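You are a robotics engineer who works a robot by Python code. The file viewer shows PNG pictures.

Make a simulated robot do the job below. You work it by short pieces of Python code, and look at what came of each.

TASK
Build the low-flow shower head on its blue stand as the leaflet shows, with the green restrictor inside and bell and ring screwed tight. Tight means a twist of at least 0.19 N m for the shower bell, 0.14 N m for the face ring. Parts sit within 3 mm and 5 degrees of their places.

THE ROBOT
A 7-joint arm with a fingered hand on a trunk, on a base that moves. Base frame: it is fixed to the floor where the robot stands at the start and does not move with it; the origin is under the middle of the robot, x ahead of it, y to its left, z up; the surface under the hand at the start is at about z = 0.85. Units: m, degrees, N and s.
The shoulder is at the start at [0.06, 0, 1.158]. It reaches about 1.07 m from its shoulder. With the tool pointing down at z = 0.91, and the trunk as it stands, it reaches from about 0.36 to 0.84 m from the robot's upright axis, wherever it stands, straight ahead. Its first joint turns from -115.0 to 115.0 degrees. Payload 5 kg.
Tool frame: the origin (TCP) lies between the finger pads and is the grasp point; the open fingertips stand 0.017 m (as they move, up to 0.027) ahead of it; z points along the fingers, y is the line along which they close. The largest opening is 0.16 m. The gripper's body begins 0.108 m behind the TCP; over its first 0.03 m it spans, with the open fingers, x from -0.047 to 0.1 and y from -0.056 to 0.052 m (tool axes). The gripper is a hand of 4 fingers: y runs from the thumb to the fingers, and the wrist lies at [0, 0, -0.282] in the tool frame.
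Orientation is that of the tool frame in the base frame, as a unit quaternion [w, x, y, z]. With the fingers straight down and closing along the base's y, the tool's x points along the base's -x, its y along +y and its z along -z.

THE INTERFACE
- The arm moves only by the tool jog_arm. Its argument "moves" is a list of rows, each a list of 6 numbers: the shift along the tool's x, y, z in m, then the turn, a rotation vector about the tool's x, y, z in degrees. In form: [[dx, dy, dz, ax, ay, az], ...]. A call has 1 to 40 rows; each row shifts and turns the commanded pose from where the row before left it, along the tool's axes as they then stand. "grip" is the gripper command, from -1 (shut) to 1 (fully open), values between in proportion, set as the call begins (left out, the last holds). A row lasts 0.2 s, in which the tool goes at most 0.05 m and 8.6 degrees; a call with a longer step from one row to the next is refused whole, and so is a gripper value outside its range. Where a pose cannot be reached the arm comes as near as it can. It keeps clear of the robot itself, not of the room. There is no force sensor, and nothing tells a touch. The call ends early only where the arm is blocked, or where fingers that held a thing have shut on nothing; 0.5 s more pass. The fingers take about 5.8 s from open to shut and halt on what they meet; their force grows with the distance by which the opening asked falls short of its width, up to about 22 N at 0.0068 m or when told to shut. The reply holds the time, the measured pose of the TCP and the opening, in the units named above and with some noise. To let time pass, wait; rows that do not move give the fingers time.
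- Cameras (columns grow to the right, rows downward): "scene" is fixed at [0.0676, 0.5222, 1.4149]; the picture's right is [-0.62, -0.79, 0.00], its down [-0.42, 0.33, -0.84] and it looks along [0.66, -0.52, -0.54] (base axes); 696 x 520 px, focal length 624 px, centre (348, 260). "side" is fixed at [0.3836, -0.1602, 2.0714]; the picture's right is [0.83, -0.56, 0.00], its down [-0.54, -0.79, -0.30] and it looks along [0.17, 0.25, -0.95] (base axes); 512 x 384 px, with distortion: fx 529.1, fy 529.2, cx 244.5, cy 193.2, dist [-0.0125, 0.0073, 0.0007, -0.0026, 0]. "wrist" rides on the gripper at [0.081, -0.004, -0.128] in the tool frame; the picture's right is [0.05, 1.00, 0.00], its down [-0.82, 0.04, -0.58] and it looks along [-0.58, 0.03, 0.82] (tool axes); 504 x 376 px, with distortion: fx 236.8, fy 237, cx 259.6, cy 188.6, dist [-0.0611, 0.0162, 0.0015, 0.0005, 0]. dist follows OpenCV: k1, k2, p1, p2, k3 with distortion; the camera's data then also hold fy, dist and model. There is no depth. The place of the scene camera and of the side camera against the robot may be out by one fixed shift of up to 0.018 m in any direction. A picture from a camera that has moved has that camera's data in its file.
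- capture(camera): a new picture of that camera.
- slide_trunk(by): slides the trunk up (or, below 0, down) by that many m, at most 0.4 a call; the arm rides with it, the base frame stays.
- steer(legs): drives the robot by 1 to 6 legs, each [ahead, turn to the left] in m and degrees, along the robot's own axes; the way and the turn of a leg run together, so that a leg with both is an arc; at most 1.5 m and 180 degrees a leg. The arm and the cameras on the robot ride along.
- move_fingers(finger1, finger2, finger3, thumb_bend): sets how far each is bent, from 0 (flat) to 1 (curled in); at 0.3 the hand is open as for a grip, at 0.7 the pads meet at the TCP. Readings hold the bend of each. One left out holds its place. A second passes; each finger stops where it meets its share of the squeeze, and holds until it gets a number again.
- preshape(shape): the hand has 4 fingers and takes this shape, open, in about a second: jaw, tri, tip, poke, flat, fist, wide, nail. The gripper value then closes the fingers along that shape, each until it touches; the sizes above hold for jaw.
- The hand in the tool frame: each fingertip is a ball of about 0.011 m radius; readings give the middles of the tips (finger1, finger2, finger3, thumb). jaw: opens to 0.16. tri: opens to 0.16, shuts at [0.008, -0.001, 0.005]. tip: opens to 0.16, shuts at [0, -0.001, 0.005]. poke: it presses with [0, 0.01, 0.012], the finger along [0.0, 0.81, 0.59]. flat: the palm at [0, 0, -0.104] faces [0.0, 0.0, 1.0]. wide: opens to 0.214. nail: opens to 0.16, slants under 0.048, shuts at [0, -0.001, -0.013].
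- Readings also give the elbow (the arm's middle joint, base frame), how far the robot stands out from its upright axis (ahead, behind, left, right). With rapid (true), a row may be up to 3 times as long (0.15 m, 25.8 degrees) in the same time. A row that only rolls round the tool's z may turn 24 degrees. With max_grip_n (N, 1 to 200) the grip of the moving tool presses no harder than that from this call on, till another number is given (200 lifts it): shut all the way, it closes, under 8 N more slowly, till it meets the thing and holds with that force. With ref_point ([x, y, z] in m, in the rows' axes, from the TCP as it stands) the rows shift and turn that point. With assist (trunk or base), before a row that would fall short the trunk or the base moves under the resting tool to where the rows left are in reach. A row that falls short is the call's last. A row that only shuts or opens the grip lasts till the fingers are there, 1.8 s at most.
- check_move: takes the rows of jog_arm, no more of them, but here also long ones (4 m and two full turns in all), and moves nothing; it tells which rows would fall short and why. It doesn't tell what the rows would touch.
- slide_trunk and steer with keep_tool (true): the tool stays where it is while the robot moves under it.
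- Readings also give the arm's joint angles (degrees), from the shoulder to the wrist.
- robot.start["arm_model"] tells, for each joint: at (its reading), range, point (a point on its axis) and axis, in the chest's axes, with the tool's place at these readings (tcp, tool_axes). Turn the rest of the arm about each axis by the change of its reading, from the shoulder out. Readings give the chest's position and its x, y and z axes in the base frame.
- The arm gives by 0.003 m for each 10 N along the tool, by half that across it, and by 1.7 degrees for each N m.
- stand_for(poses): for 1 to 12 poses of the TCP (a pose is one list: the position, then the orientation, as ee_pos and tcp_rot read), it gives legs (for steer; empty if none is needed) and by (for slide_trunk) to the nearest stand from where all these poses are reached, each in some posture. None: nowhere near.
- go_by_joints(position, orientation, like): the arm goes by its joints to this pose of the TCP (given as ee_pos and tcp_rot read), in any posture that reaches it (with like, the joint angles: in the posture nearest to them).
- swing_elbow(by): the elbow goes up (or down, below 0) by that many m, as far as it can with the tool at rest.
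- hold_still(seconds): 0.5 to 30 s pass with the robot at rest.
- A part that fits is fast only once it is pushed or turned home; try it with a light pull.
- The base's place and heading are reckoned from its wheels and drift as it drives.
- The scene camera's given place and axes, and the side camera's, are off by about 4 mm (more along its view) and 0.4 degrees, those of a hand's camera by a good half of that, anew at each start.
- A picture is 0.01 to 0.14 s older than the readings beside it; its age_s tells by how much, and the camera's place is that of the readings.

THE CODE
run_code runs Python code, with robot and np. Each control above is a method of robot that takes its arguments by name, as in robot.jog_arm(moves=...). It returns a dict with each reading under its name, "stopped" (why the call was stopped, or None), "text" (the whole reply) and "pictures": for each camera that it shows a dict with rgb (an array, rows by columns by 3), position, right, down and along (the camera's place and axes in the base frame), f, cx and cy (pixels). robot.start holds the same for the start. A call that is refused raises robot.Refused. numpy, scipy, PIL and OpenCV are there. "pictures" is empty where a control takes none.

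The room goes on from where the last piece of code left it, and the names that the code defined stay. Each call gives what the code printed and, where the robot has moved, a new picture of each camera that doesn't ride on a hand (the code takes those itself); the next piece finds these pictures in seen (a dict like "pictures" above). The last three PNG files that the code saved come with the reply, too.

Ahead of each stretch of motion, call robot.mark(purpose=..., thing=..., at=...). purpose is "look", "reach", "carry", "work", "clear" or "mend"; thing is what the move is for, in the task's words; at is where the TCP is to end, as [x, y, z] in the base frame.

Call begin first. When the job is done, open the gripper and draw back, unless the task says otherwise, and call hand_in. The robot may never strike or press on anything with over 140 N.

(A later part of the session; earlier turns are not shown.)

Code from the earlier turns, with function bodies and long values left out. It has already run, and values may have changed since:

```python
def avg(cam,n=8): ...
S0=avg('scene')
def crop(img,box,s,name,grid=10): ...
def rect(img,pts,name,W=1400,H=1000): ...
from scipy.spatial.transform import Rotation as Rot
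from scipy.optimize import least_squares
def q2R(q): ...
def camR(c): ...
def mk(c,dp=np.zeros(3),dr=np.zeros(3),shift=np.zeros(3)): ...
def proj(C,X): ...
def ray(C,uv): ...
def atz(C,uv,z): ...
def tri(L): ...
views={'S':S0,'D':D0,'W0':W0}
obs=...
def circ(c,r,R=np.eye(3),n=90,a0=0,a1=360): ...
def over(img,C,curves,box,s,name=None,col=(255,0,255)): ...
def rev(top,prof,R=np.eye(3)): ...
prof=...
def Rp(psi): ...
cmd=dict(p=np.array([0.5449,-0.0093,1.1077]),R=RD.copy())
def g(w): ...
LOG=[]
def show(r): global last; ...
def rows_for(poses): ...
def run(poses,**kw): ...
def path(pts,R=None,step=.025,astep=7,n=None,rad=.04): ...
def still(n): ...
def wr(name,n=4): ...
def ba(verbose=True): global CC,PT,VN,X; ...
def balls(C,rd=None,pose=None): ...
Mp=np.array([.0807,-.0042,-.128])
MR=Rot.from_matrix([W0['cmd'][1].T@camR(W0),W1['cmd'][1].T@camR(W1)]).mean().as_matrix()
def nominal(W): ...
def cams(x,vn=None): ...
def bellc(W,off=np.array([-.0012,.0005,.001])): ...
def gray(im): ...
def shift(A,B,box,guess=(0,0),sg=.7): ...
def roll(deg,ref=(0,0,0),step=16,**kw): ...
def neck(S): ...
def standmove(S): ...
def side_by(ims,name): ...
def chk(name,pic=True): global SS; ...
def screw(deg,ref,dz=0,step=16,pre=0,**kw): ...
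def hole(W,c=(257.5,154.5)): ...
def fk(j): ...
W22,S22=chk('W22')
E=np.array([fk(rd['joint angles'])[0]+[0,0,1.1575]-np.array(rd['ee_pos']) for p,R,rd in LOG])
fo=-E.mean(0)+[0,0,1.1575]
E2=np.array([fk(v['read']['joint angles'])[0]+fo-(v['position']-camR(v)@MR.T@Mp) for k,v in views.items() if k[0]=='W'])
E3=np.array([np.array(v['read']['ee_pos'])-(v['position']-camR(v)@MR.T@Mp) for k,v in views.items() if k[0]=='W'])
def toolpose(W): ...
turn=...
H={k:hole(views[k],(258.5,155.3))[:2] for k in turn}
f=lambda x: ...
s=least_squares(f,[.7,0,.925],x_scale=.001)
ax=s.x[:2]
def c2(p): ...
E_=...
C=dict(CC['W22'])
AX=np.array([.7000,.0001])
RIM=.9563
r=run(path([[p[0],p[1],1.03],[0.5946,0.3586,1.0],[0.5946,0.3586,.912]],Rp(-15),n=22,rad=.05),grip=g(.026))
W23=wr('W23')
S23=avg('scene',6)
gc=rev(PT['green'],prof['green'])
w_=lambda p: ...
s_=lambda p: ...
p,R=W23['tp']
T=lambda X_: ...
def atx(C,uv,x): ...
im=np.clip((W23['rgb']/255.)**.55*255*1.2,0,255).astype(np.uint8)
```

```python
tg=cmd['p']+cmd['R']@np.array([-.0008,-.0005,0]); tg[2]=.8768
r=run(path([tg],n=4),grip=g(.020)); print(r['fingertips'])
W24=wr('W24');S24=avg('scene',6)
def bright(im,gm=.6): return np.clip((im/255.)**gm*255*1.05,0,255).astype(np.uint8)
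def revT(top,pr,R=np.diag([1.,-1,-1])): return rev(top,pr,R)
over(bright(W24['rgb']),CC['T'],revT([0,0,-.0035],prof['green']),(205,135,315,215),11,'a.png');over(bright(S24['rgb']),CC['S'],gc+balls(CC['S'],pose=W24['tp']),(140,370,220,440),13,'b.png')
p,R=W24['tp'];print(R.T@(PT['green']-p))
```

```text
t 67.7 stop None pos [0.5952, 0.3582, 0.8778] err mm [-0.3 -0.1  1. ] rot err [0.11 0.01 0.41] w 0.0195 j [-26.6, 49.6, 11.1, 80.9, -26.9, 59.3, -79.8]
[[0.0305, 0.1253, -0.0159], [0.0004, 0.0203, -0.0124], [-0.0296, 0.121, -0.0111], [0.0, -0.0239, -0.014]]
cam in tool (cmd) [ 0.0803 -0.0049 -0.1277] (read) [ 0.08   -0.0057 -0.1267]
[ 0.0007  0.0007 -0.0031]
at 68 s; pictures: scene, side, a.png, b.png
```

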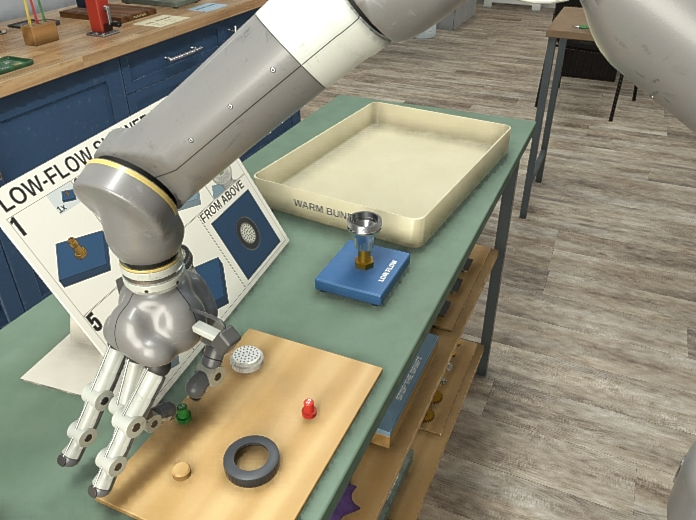

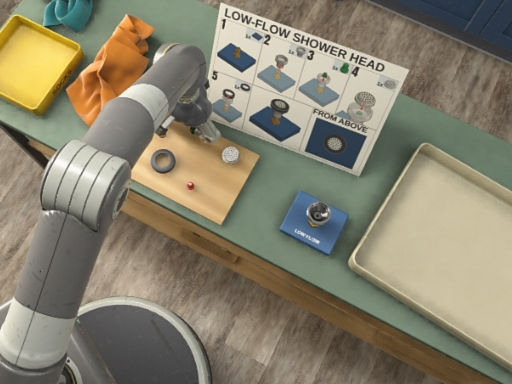

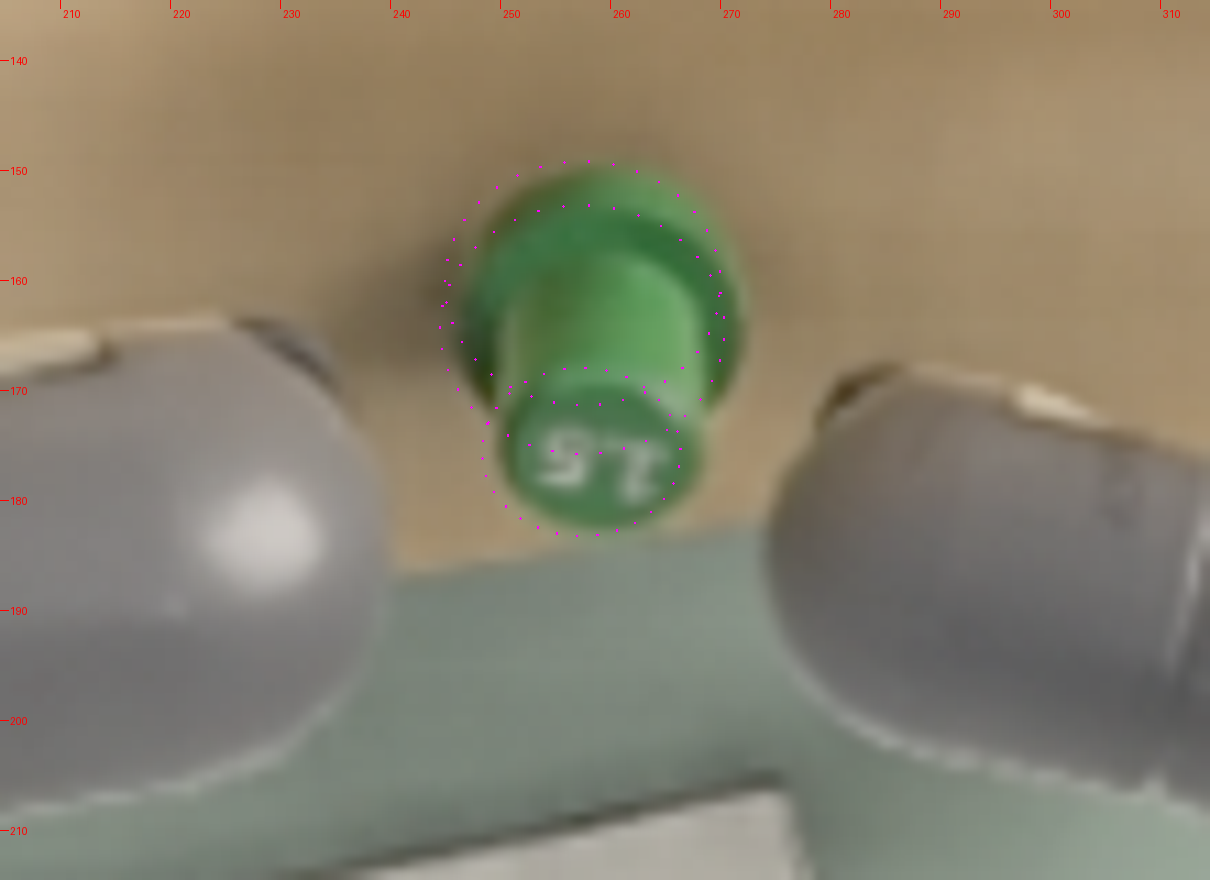

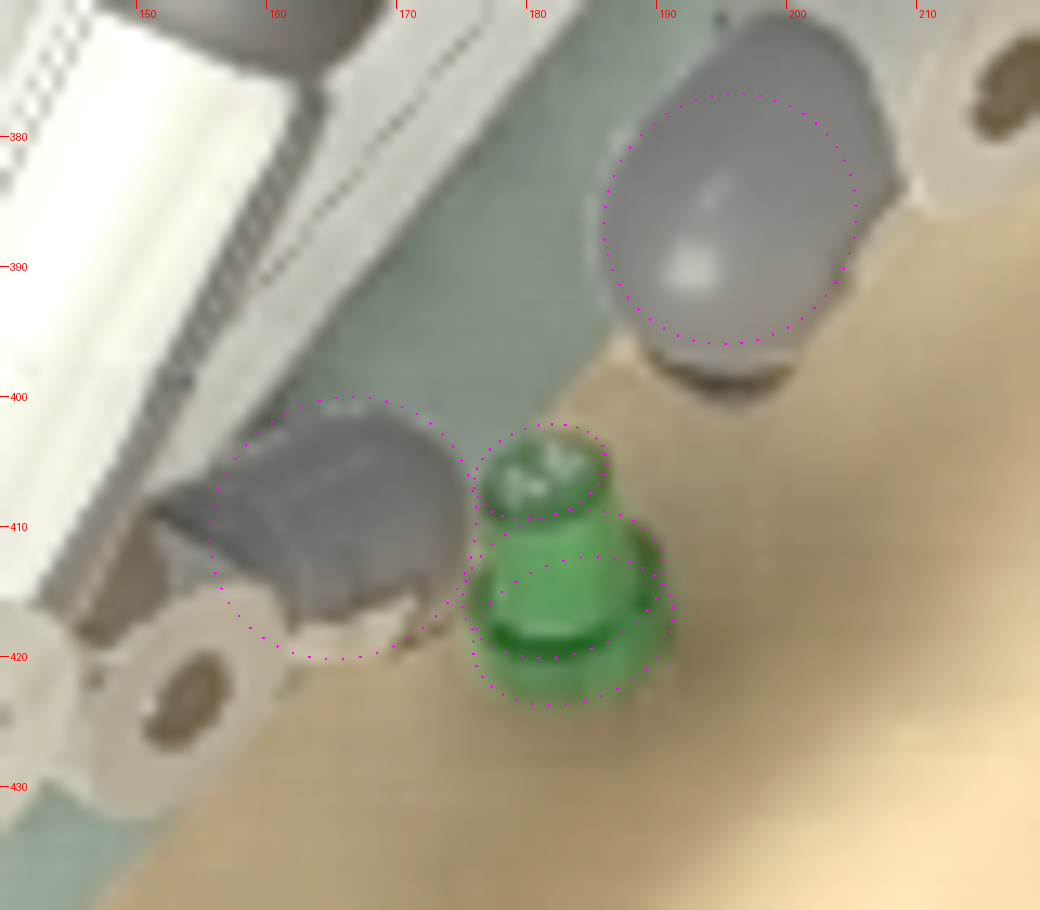

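```python
tg=cmd['p']+cmd['R']@np.array([0,.0009,.0003])
r=run([(tg,cmd['R'].copy())]*2,grip=-1,max_grip_n=4); print(r['fingertips'],r['bend'])
W25=wr('W25');S25=avg('scene',6)
over(bright(W25['rgb']),CC['T'],revT([0,0,-.0038],prof['green']),(205,135,315,215),11,'a.png');over(bright(S25['rgb']),CC['S'],gc,(140,370,220,440),13,'b.png')
```

```text
t 69.4 stop None pos [0.5956, 0.3589, 0.8768] err mm [ 0.3 -0.3  0.3] rot err [0.11 0.01 0.41] w 0.0031 j [-26.7, 49.6, 11.1, 80.9, -26.9, 59.3, -79.7]
[[0.0303, 0.111, -0.0029], [0.0002, 0.0112, -0.0121], [-0.0295, 0.112, -0.0052], [0.0003, -0.0158, -0.0141]] [0.13, 0.74, 0.13, 0.59]
cam in tool (cmd) [ 0.0805 -0.0038 -0.1291] (read) [ 0.0807 -0.0043 -0.1288]
at 69 s; pictures: scene, side, a.png, b.png
```

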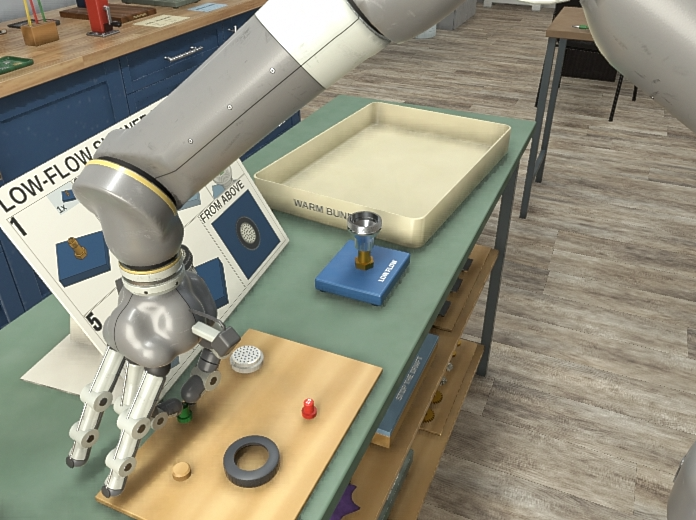

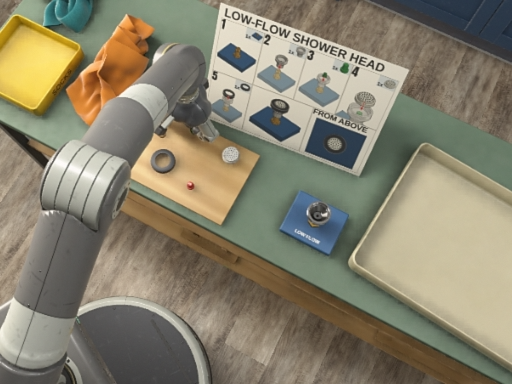

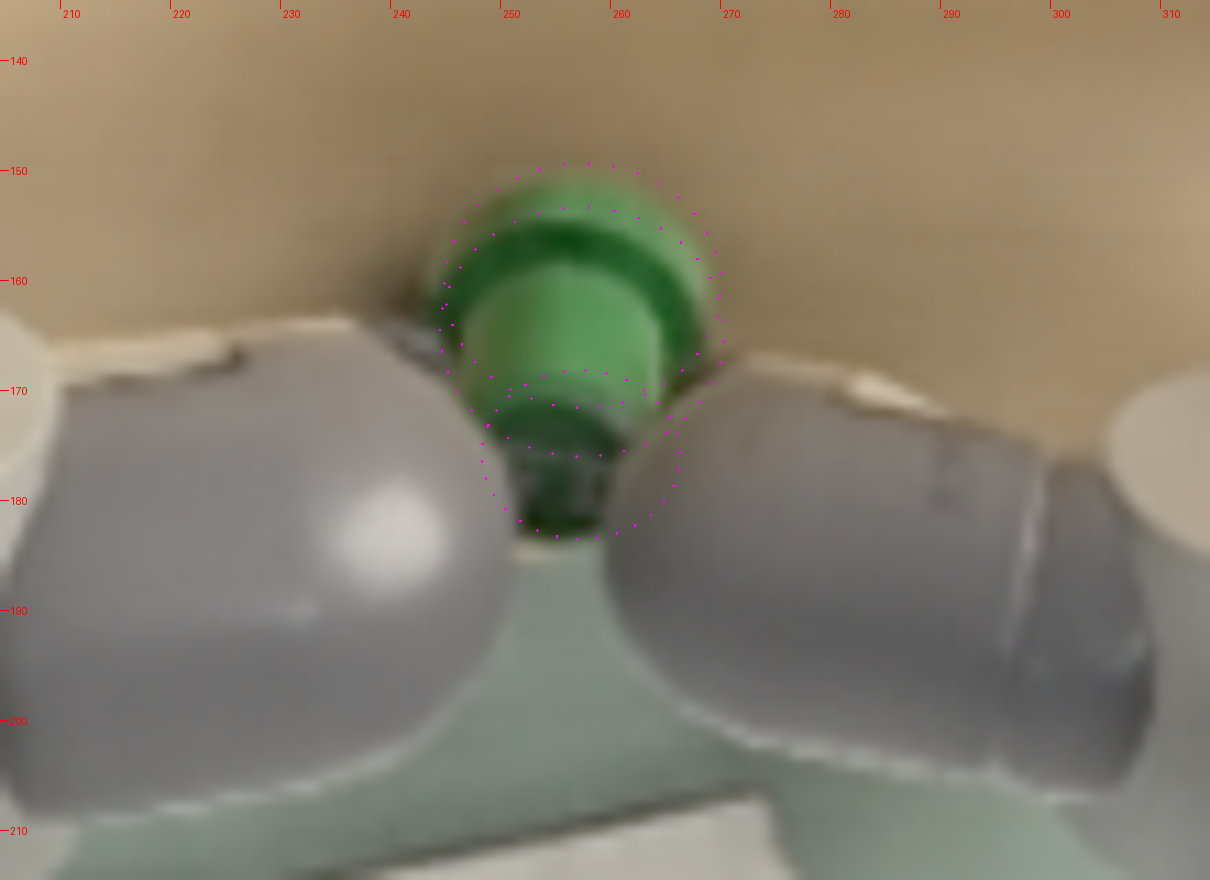

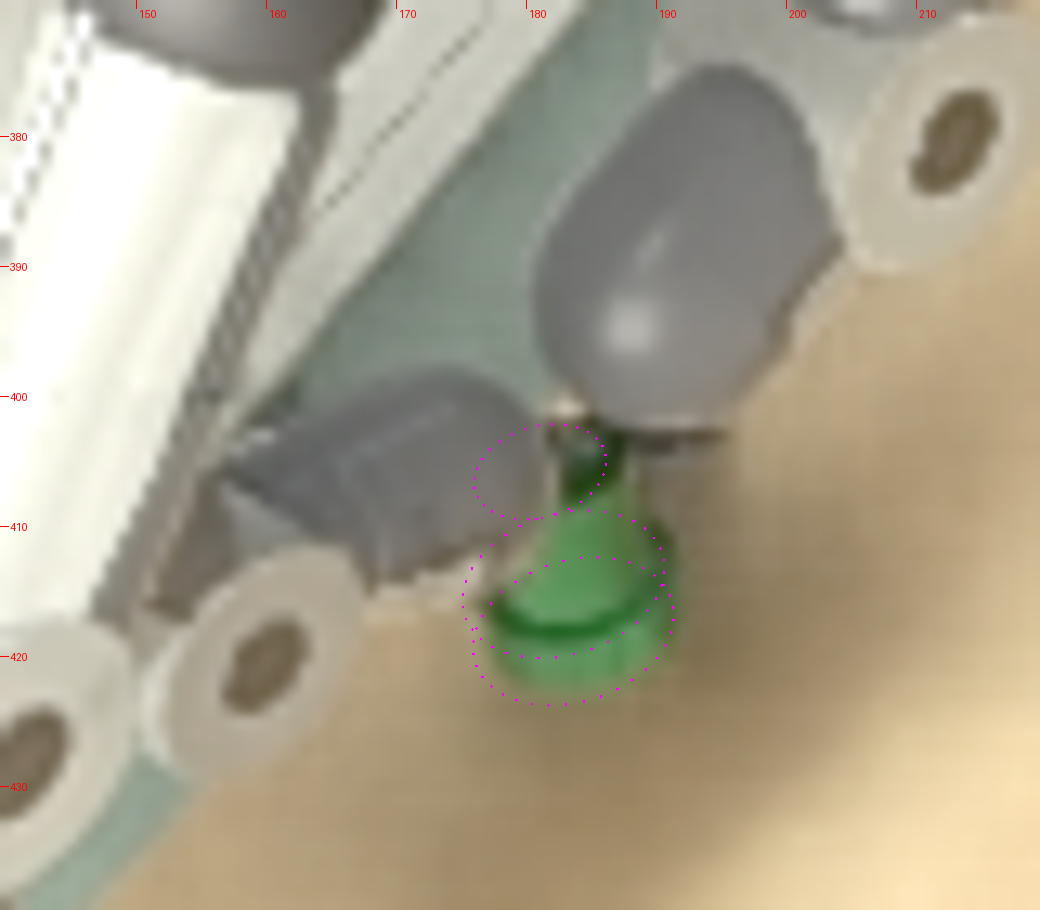

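```python
robot.mark(purpose='carry',thing='green restrictor',at=[0.700,0.0,0.951])
r=run(path([cmd['p']+[0,0,.012]],n=2)); print(r['fingertips'],r['bend'])
W26=wr('W26');S26=avg('scene',6)
print(shift(W25['rgb'],W26['rgb'],(247,153,265,168)))
gT=np.array([-.0005,-.0012,-.0038])
p,R=W26['tp']
over(bright(W26['rgb']),CC['T'],revT(gT,prof['green']),(205,135,315,215),11,'a.png');over(bright(S26['rgb']),CC['S'],rev(p+R@gT,prof['green']),(140,360,220,430),13,'b.png')
```

```text
t 70.2 stop None pos [0.5951, 0.3581, 0.8899] err mm [-0.2 -1.1  1.4] rot err [0.11 0.01 0.41] w 0.0031 j [-26.6, 48.5, 11.2, 80.8, -27.1, 60.6, -80.2]
[[0.0293, 0.1048, -0.0009], [0.0002, 0.0112, -0.0121], [-0.0302, 0.1059, -0.0009], [0.0003, -0.0158, -0.0141]] [0.19, 0.74, 0.18, 0.59]
cam in tool (cmd) [ 0.0811 -0.0035 -0.1286] (read) [ 0.0807 -0.0033 -0.1272]
(array([0.09, 0.25]), 0.22)
at 70 s; pictures: scene, side, a.png, b.png
```

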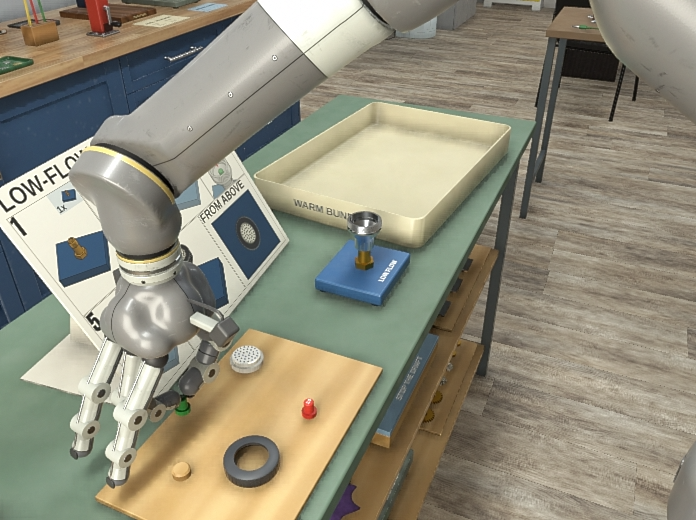

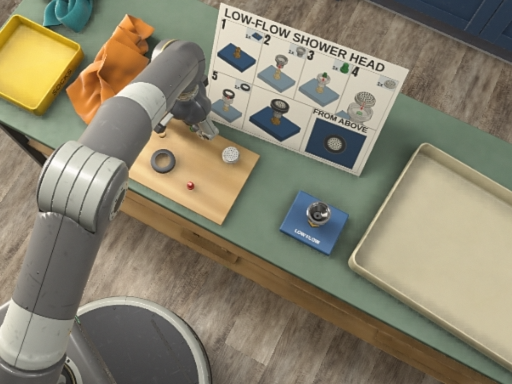

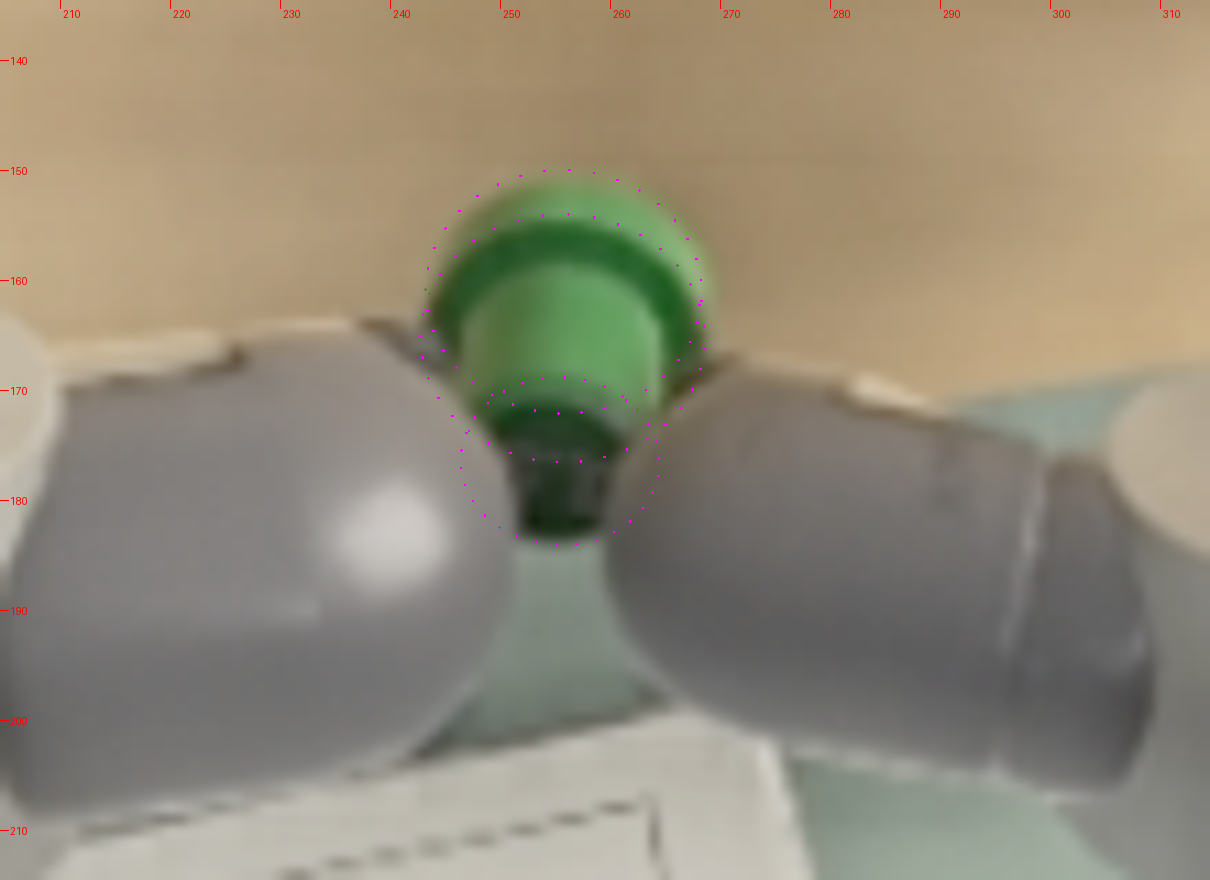

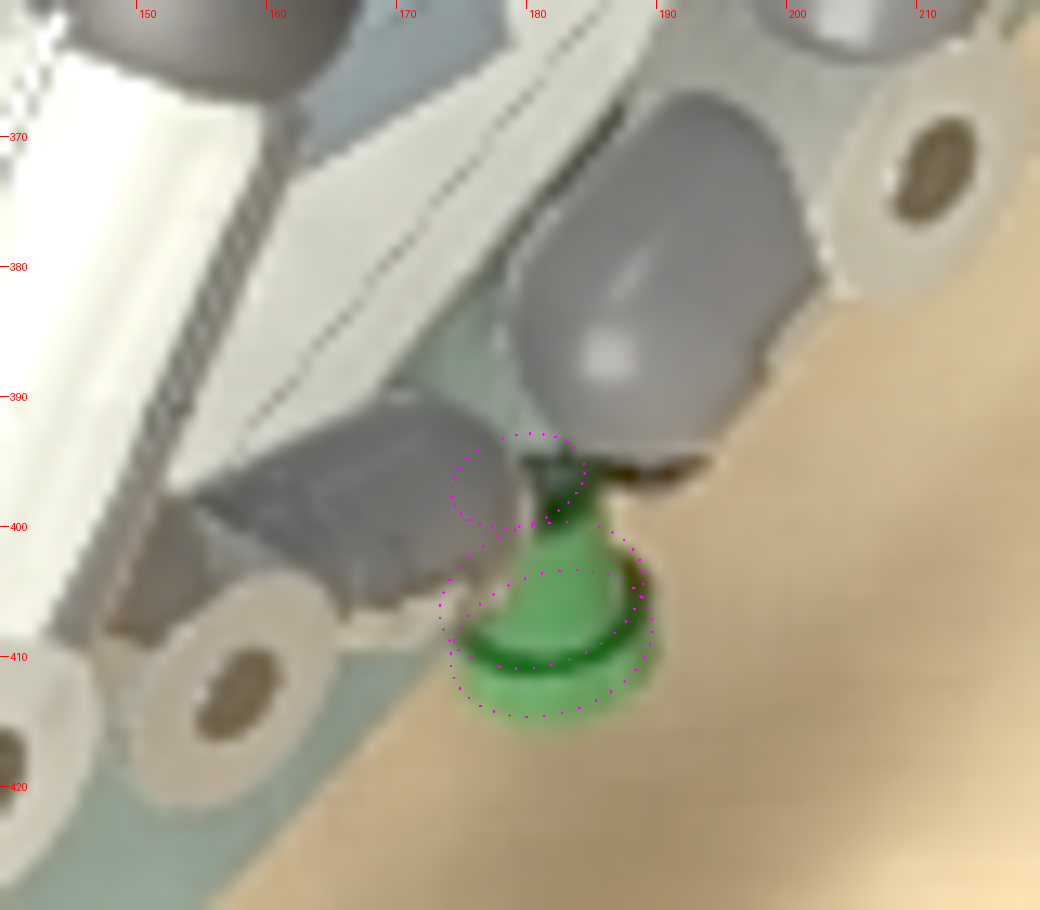

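```python
gT=np.array([-.0007,-.0011,-.0036])
p=cmd['p']; tg=np.r_[AX,.982]-cmd['R']@np.array([gT[0],gT[1],0])
r=run(path([[p[0],p[1]-.005,.96],[tg[0]-.02,tg[1]+.07,1.012],[tg[0],tg[1],1.012],tg],n=22,rad=.05)); print(r['fingertips'],r['bend'])
W27=wr('W27');S27=avg('scene',6)
print(shift(W26['rgb'],W27['rgb'],(247,153,265,168)))
p,R=W27['tp']; print('axis in tool',R.T@(np.r_[AX,RIM]-p))
bc=rev(np.r_[AX,RIM],prof['bell'][:2])
over(bright(W27['rgb'],.8),CC['W27'],bc+rev(p+R@gT,prof['green']),(205,100,315,210),10,'a.png');over(bright(S27['rgb'],.8),CC['S'],bc+rev(p+R@gT,prof['green']),(325,175,405,245),13,'b.png')
```

```text
t 75.0 stop None pos [0.6987, -0.0003, 0.9821] err mm [-0.3 -1.3  0.1] rot err [0.1  0.13 0.41] w 0.0031 j [5.4, 40.4, 8.4, 80.0, -26.0, 70.7, -120.0]
[[0.0293, 0.1048, -0.0009], [0.0002, 0.0112, -0.0121], [-0.0302, 0.1059, -0.0009], [-0.0004, -0.017, -0.0126]] [0.19, 0.74, 0.18, 0.6]
cam in tool (cmd) [ 0.0814 -0.0043 -0.1298] (read) [ 0.081  -0.0039 -0.1295]
(array([0.95, 0.21]), 0.22)
axis in tool [-0.0011 -0.0004  0.0264]
at 75 s; pictures: scene, side, a.png, b.png
```

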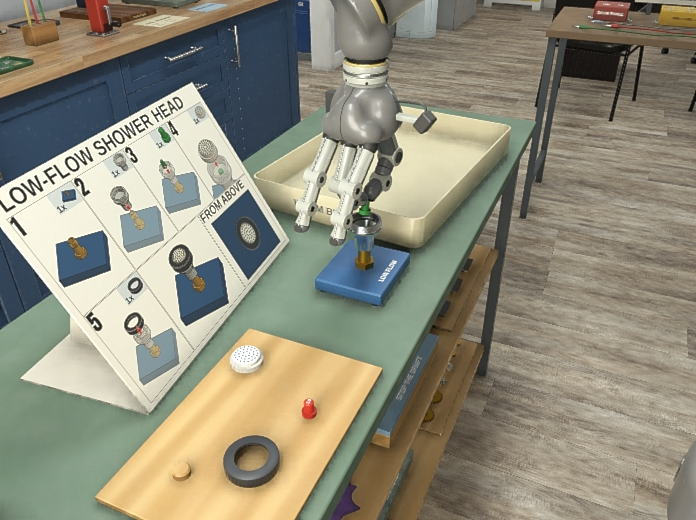

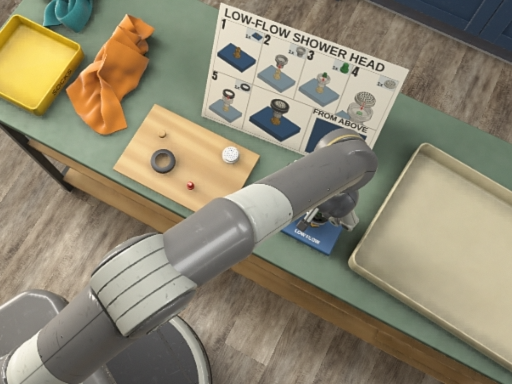

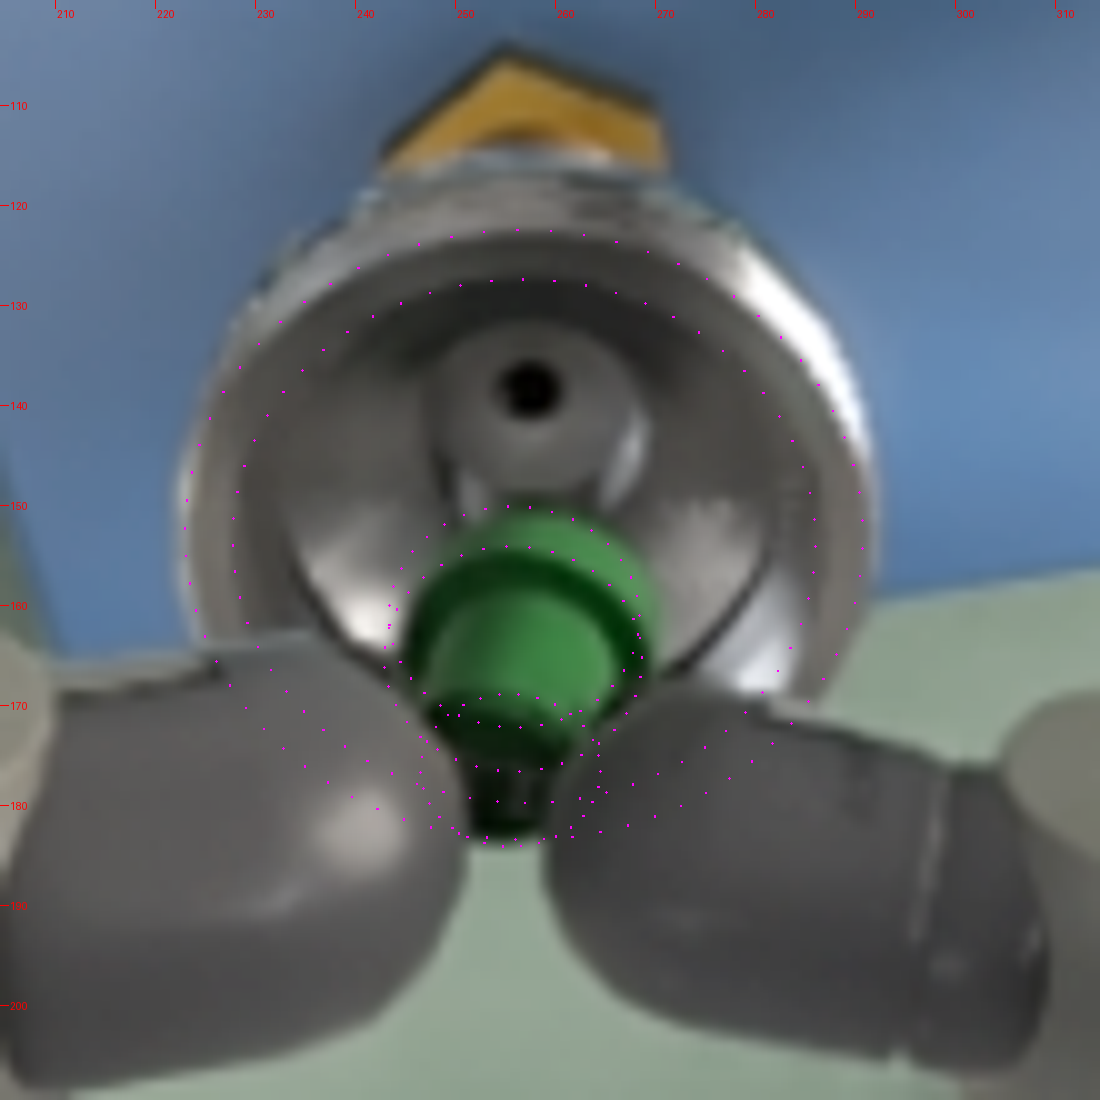

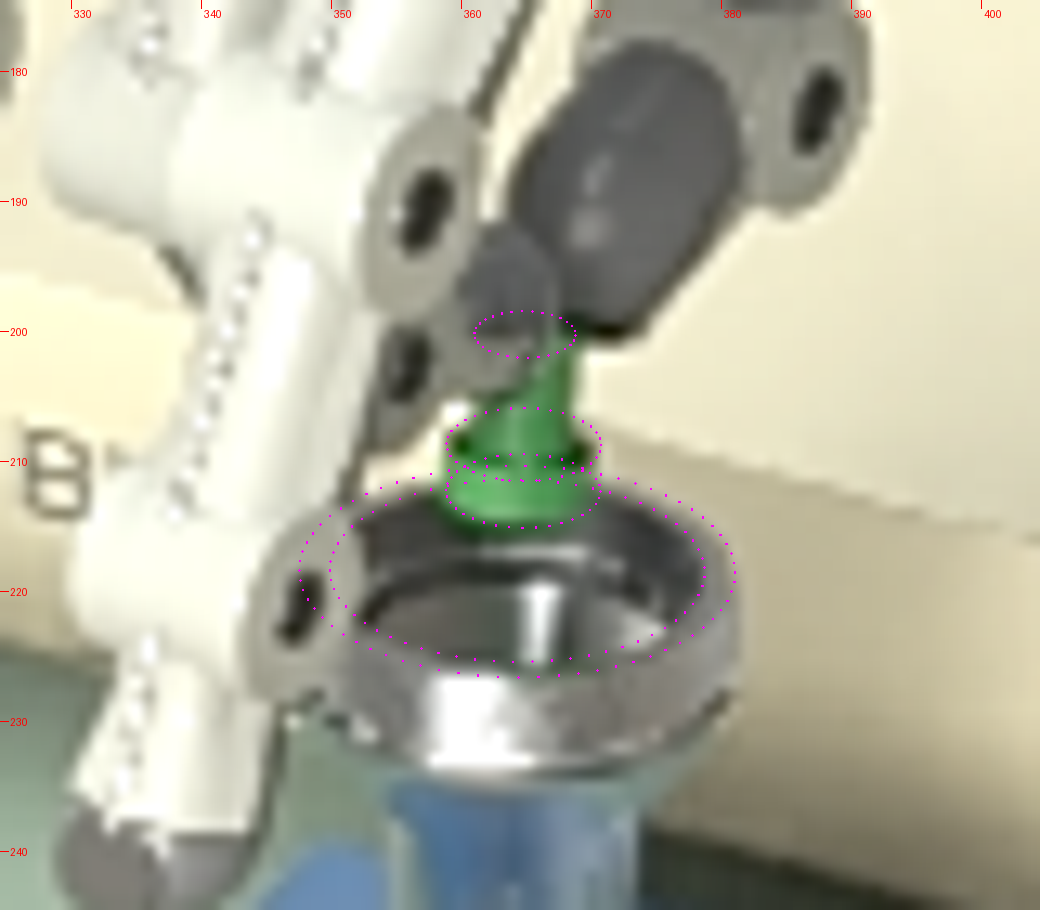

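```python
tg=cmd['p']+cmd['R']@np.array([-.0002,.0001,0]); tg[2]=.9548
Rt=Rp(-15)@Rot.from_euler('x',3,degrees=True).as_matrix()
r=run(path([tg],Rt,n=5)); print(r['fingertips'],r['bend'])
W28=wr('W28');S28=avg('scene',6)
print(shift(W27['rgb'],W28['rgb'],(247,153,265,168)))
p,R=W28['tp']; print('axis in tool',R.T@(np.r_[AX,RIM]-p))
gw=rev(np.r_[AX,p[2]+.0036],prof['green'])
over(bright(W28['rgb'],.7),CC['W28'],bc+gw,(205,110,315,220),10,'a.png');over(bright(S28['rgb'],.8),CC['S'],bc+gw,(325,180,405,250),13,'b.png')
```

```text
t 76.5 stop None pos [0.699, 0.0017, 0.9555] err mm [-0.2  0.6  0.7] rot err [ 0.14 -0.17 -0.06] w 0.0031 j [3.4, 41.6, 7.2, 82.3, -27.2, 65.4, -115.6]
[[0.0293, 0.1048, -0.0009], [0.0002, 0.0112, -0.0121], [-0.0302, 0.1059, -0.0009], [-0.0004, -0.017, -0.0126]] [0.19, 0.74, 0.18, 0.6]
cam in tool (cmd) [ 0.0812 -0.0032 -0.1283] (read) [ 0.0807 -0.004  -0.1278]
(array([-0.11,  0.03]), 0.66)
axis in tool [-0.0005 -0.0016 -0.001 ]
at 76 s; pictures: scene, side, a.png, b.png
```

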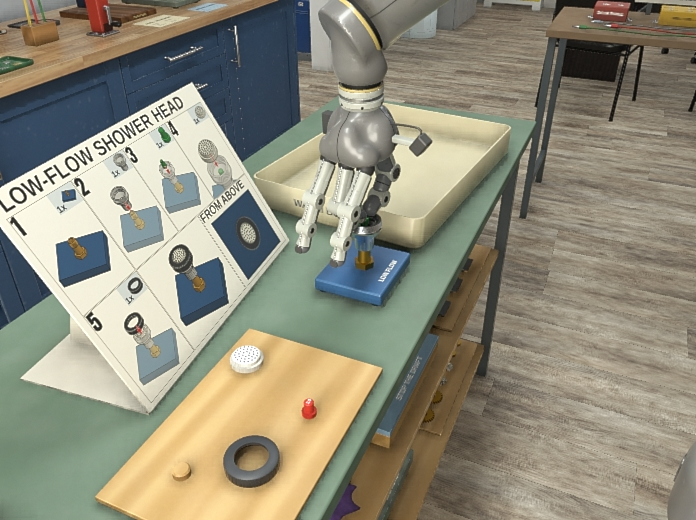

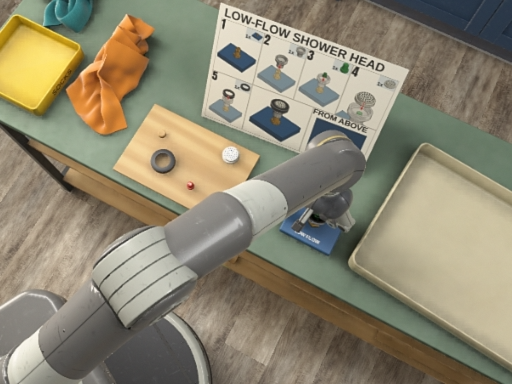

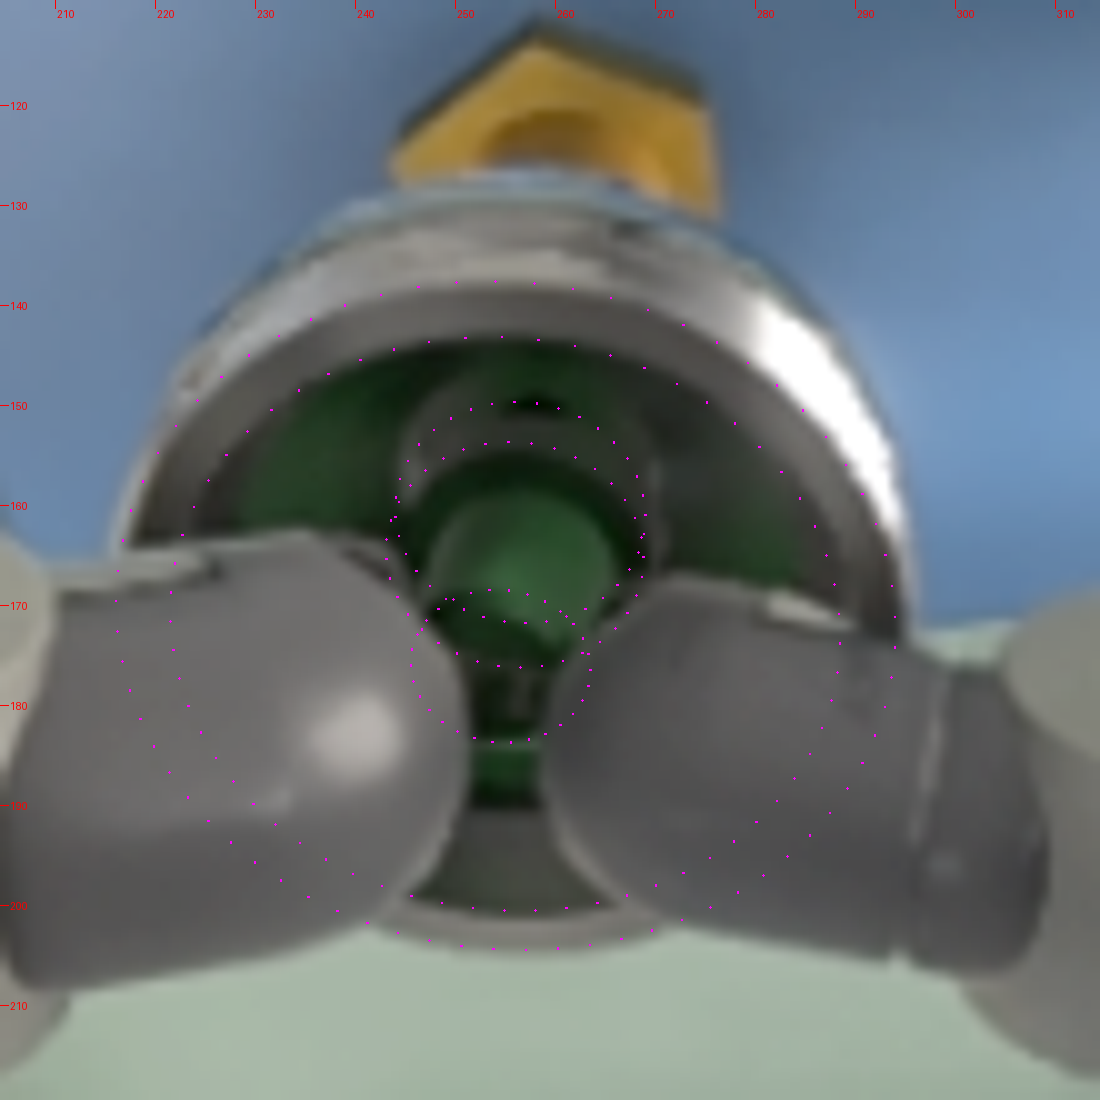

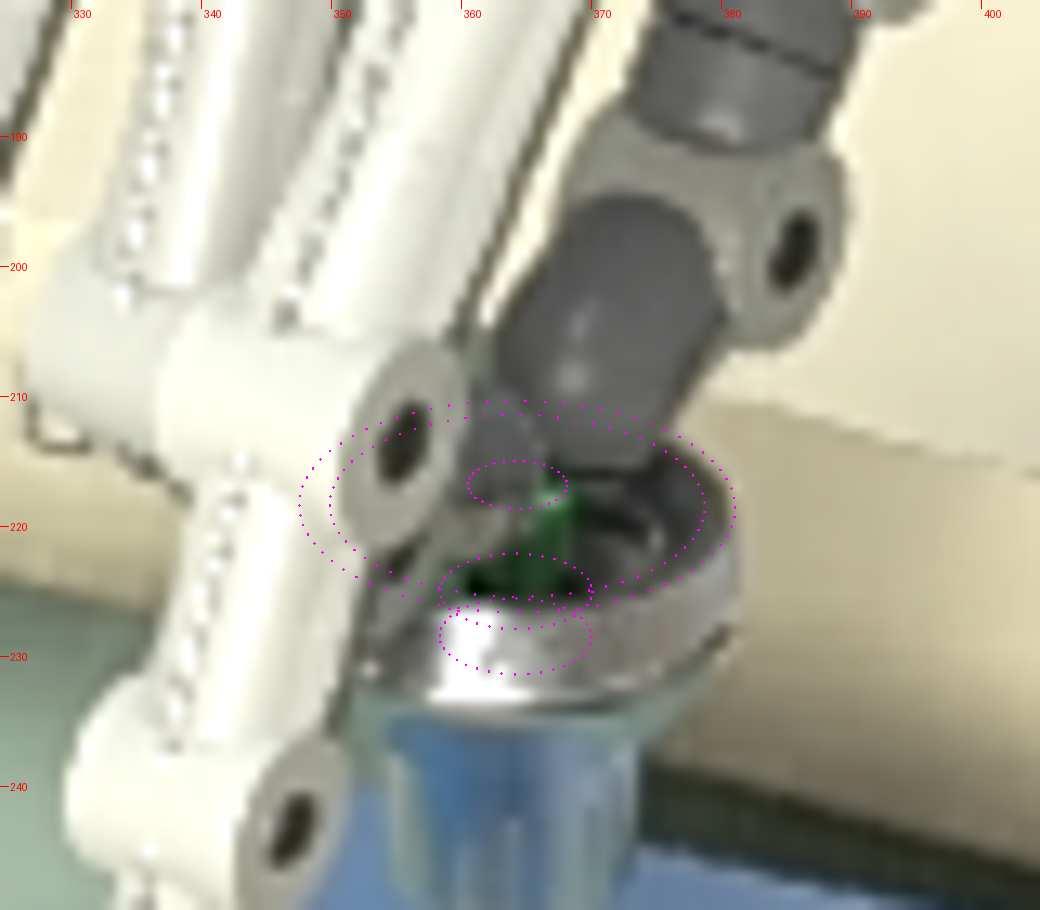

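```python
robot.mark(purpose='clear',thing='green restrictor',at=[0.699,0.001,0.99])
r=run(still(1),grip=g(.0135))
r=run(path([cmd['p']+[0,0,.035]],Rp(-15),n=4),grip=g(.04)); print(r['fingertips'],r['bend'])
W29=wr('W29');S29=avg('scene',6);D29=avg('side',6)
gw=rev(np.r_[AX,.9257+.0205],prof['green'])
over(bright(W29['rgb'],.7),CC['W29'],bc+gw,(210,95,305,190),11,'a.png');over(bright(S29['rgb'],.8),CC['S'],bc+gw,(335,190,395,250),13,'b.png'); print(standmove(S29))
```

```text
t 77.8 stop None pos [0.6993, 0.0016, 0.9558] err mm [0.1 0.5 1. ] rot err [ 0.14 -0.17 -0.06] w 0.0133 j [3.4, 41.6, 7.2, 82.3, -27.2, 65.4, -115.6]
t 79.1 stop None pos [0.7, -0.0, 0.9912] err mm [ 0.8 -1.1  1.4] rot err [ 0.24 -0.08  0.05] w 0.0364 j [5.6, 39.8, 8.7, 79.9, -26.3, 71.3, -120.4]
[[0.0298, 0.1234, -0.0152], [0.0002, 0.0307, -0.0108], [-0.0303, 0.1239, -0.0153], [0.0007, -0.0327, -0.0136]] [0.02, 0.64, 0.02, 0.5]
cam in tool (cmd) [ 0.0819 -0.0047 -0.1277] (read) [ 0.0822 -0.004  -0.1264]
[[0.19, 0.04], [0.43, 0.19]]
at 79 s; pictures: scene, side, a.png, b.png
```

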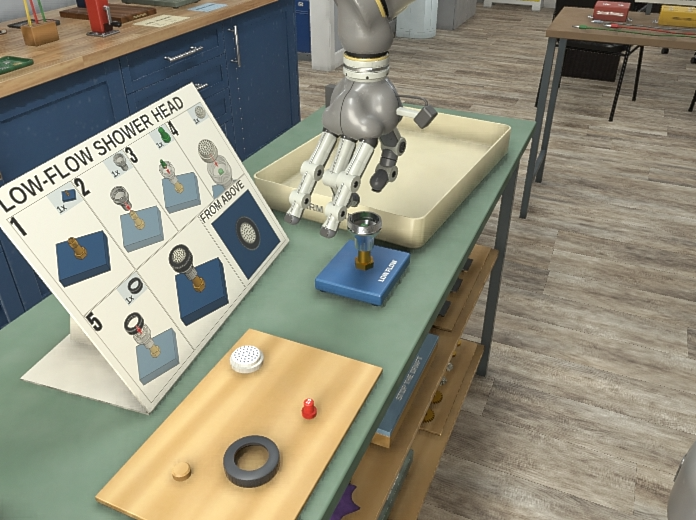

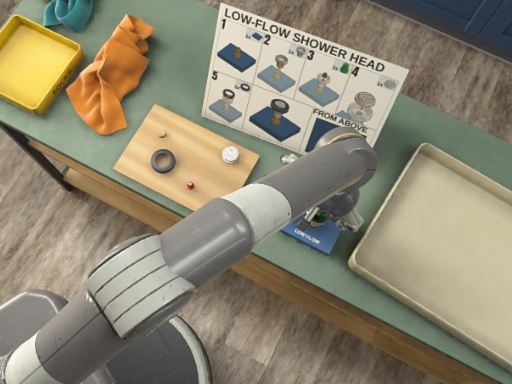

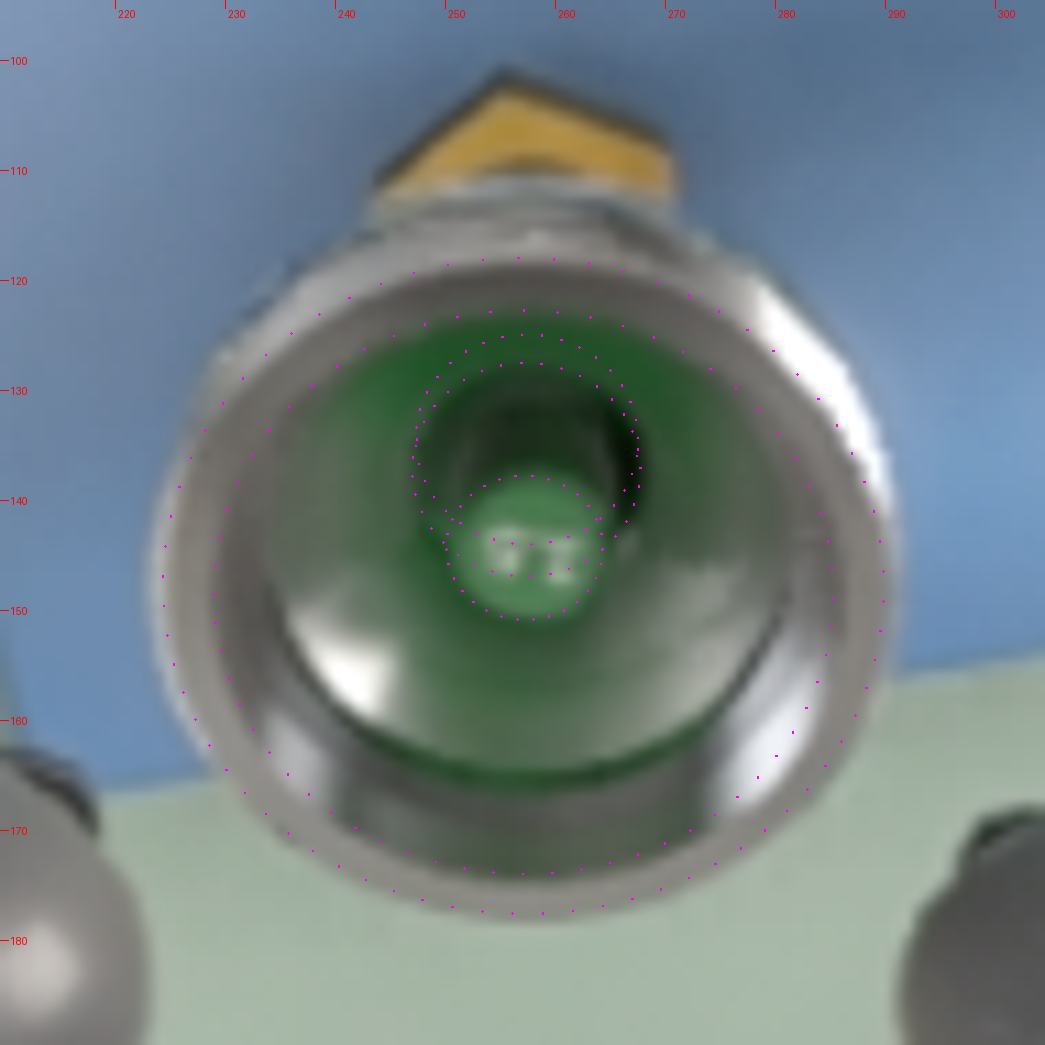

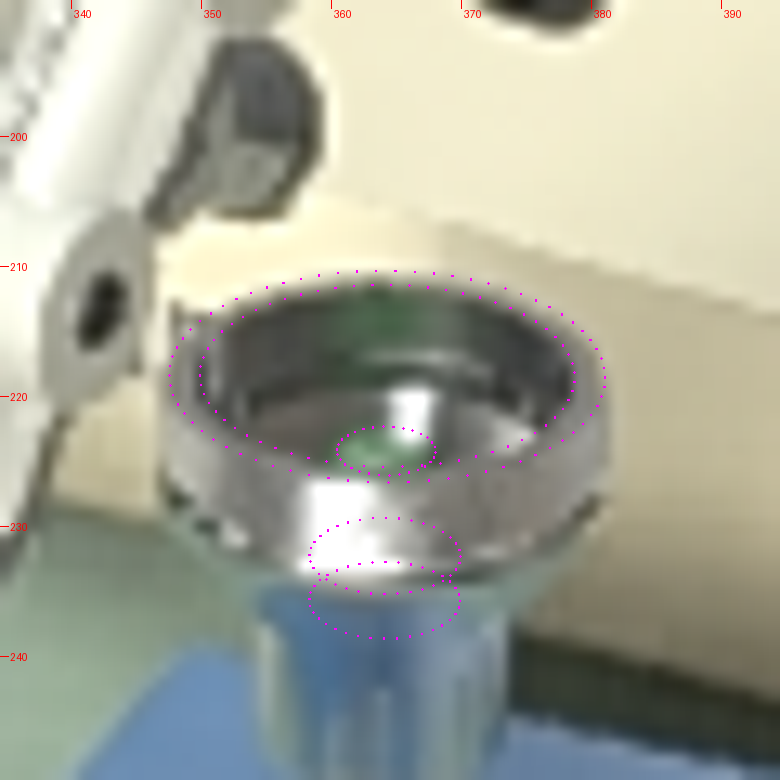

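```python
print(PT['plate'])
robot.mark(purpose='reach',thing='white spray plate',at=[0.6337,0.251,0.866])
pl=PT['plate']
r=run(path([[pl[0],pl[1],.975],[pl[0],pl[1],.892]],Rp(-29),n=14,rad=.07),grip=g(.043)); print(r['fingertips'],r['bend'])
W30=wr('W30');S30=avg('scene',6)
prof['plate']=[(.018,0),(.018,-.004),(.021,-.004),(.021,-.0135)]
pc=rev(PT['plate'],prof['plate'])
over(W30['rgb'],CC['W30'],pc,(195,110,325,210),9,'a.png');over(S30['rgb'],CC['S'],pc,(205,310,285,390),12,'b.png');over(S0['rgb'],CC['S'],pc,(220,335,272,382),18,'c.png')
p,R=W30['tp'];print(R.T@(PT['plate']-p),R.T@(p-cmd['p']))
```

```text
[0.6338 0.251  0.8732]
t 82.3 stop None pos [0.6334, 0.252, 0.8929] err mm [-0.4  1.   0.9] rot err [-0.06  0.22  0.18] w 0.041 j [-15.0, 46.2, 12.6, 85.2, -27.5, 58.6, -103.0]
[[0.0298, 0.1234, -0.0152], [-0.0006, 0.032, -0.011], [-0.0303, 0.1239, -0.0153], [-0.0007, -0.0349, -0.0144]] [0.02, 0.63, 0.02, 0.5]
cam in tool (cmd) [ 0.0813 -0.0057 -0.128 ] (read) [ 0.0819 -0.0069 -0.1268]
[-0.0001  0.0002  0.0192] [ 0.0001 -0.0002 -0.0003]
at 82 s; pictures: scene, side, a.png, b.png, c.png
```

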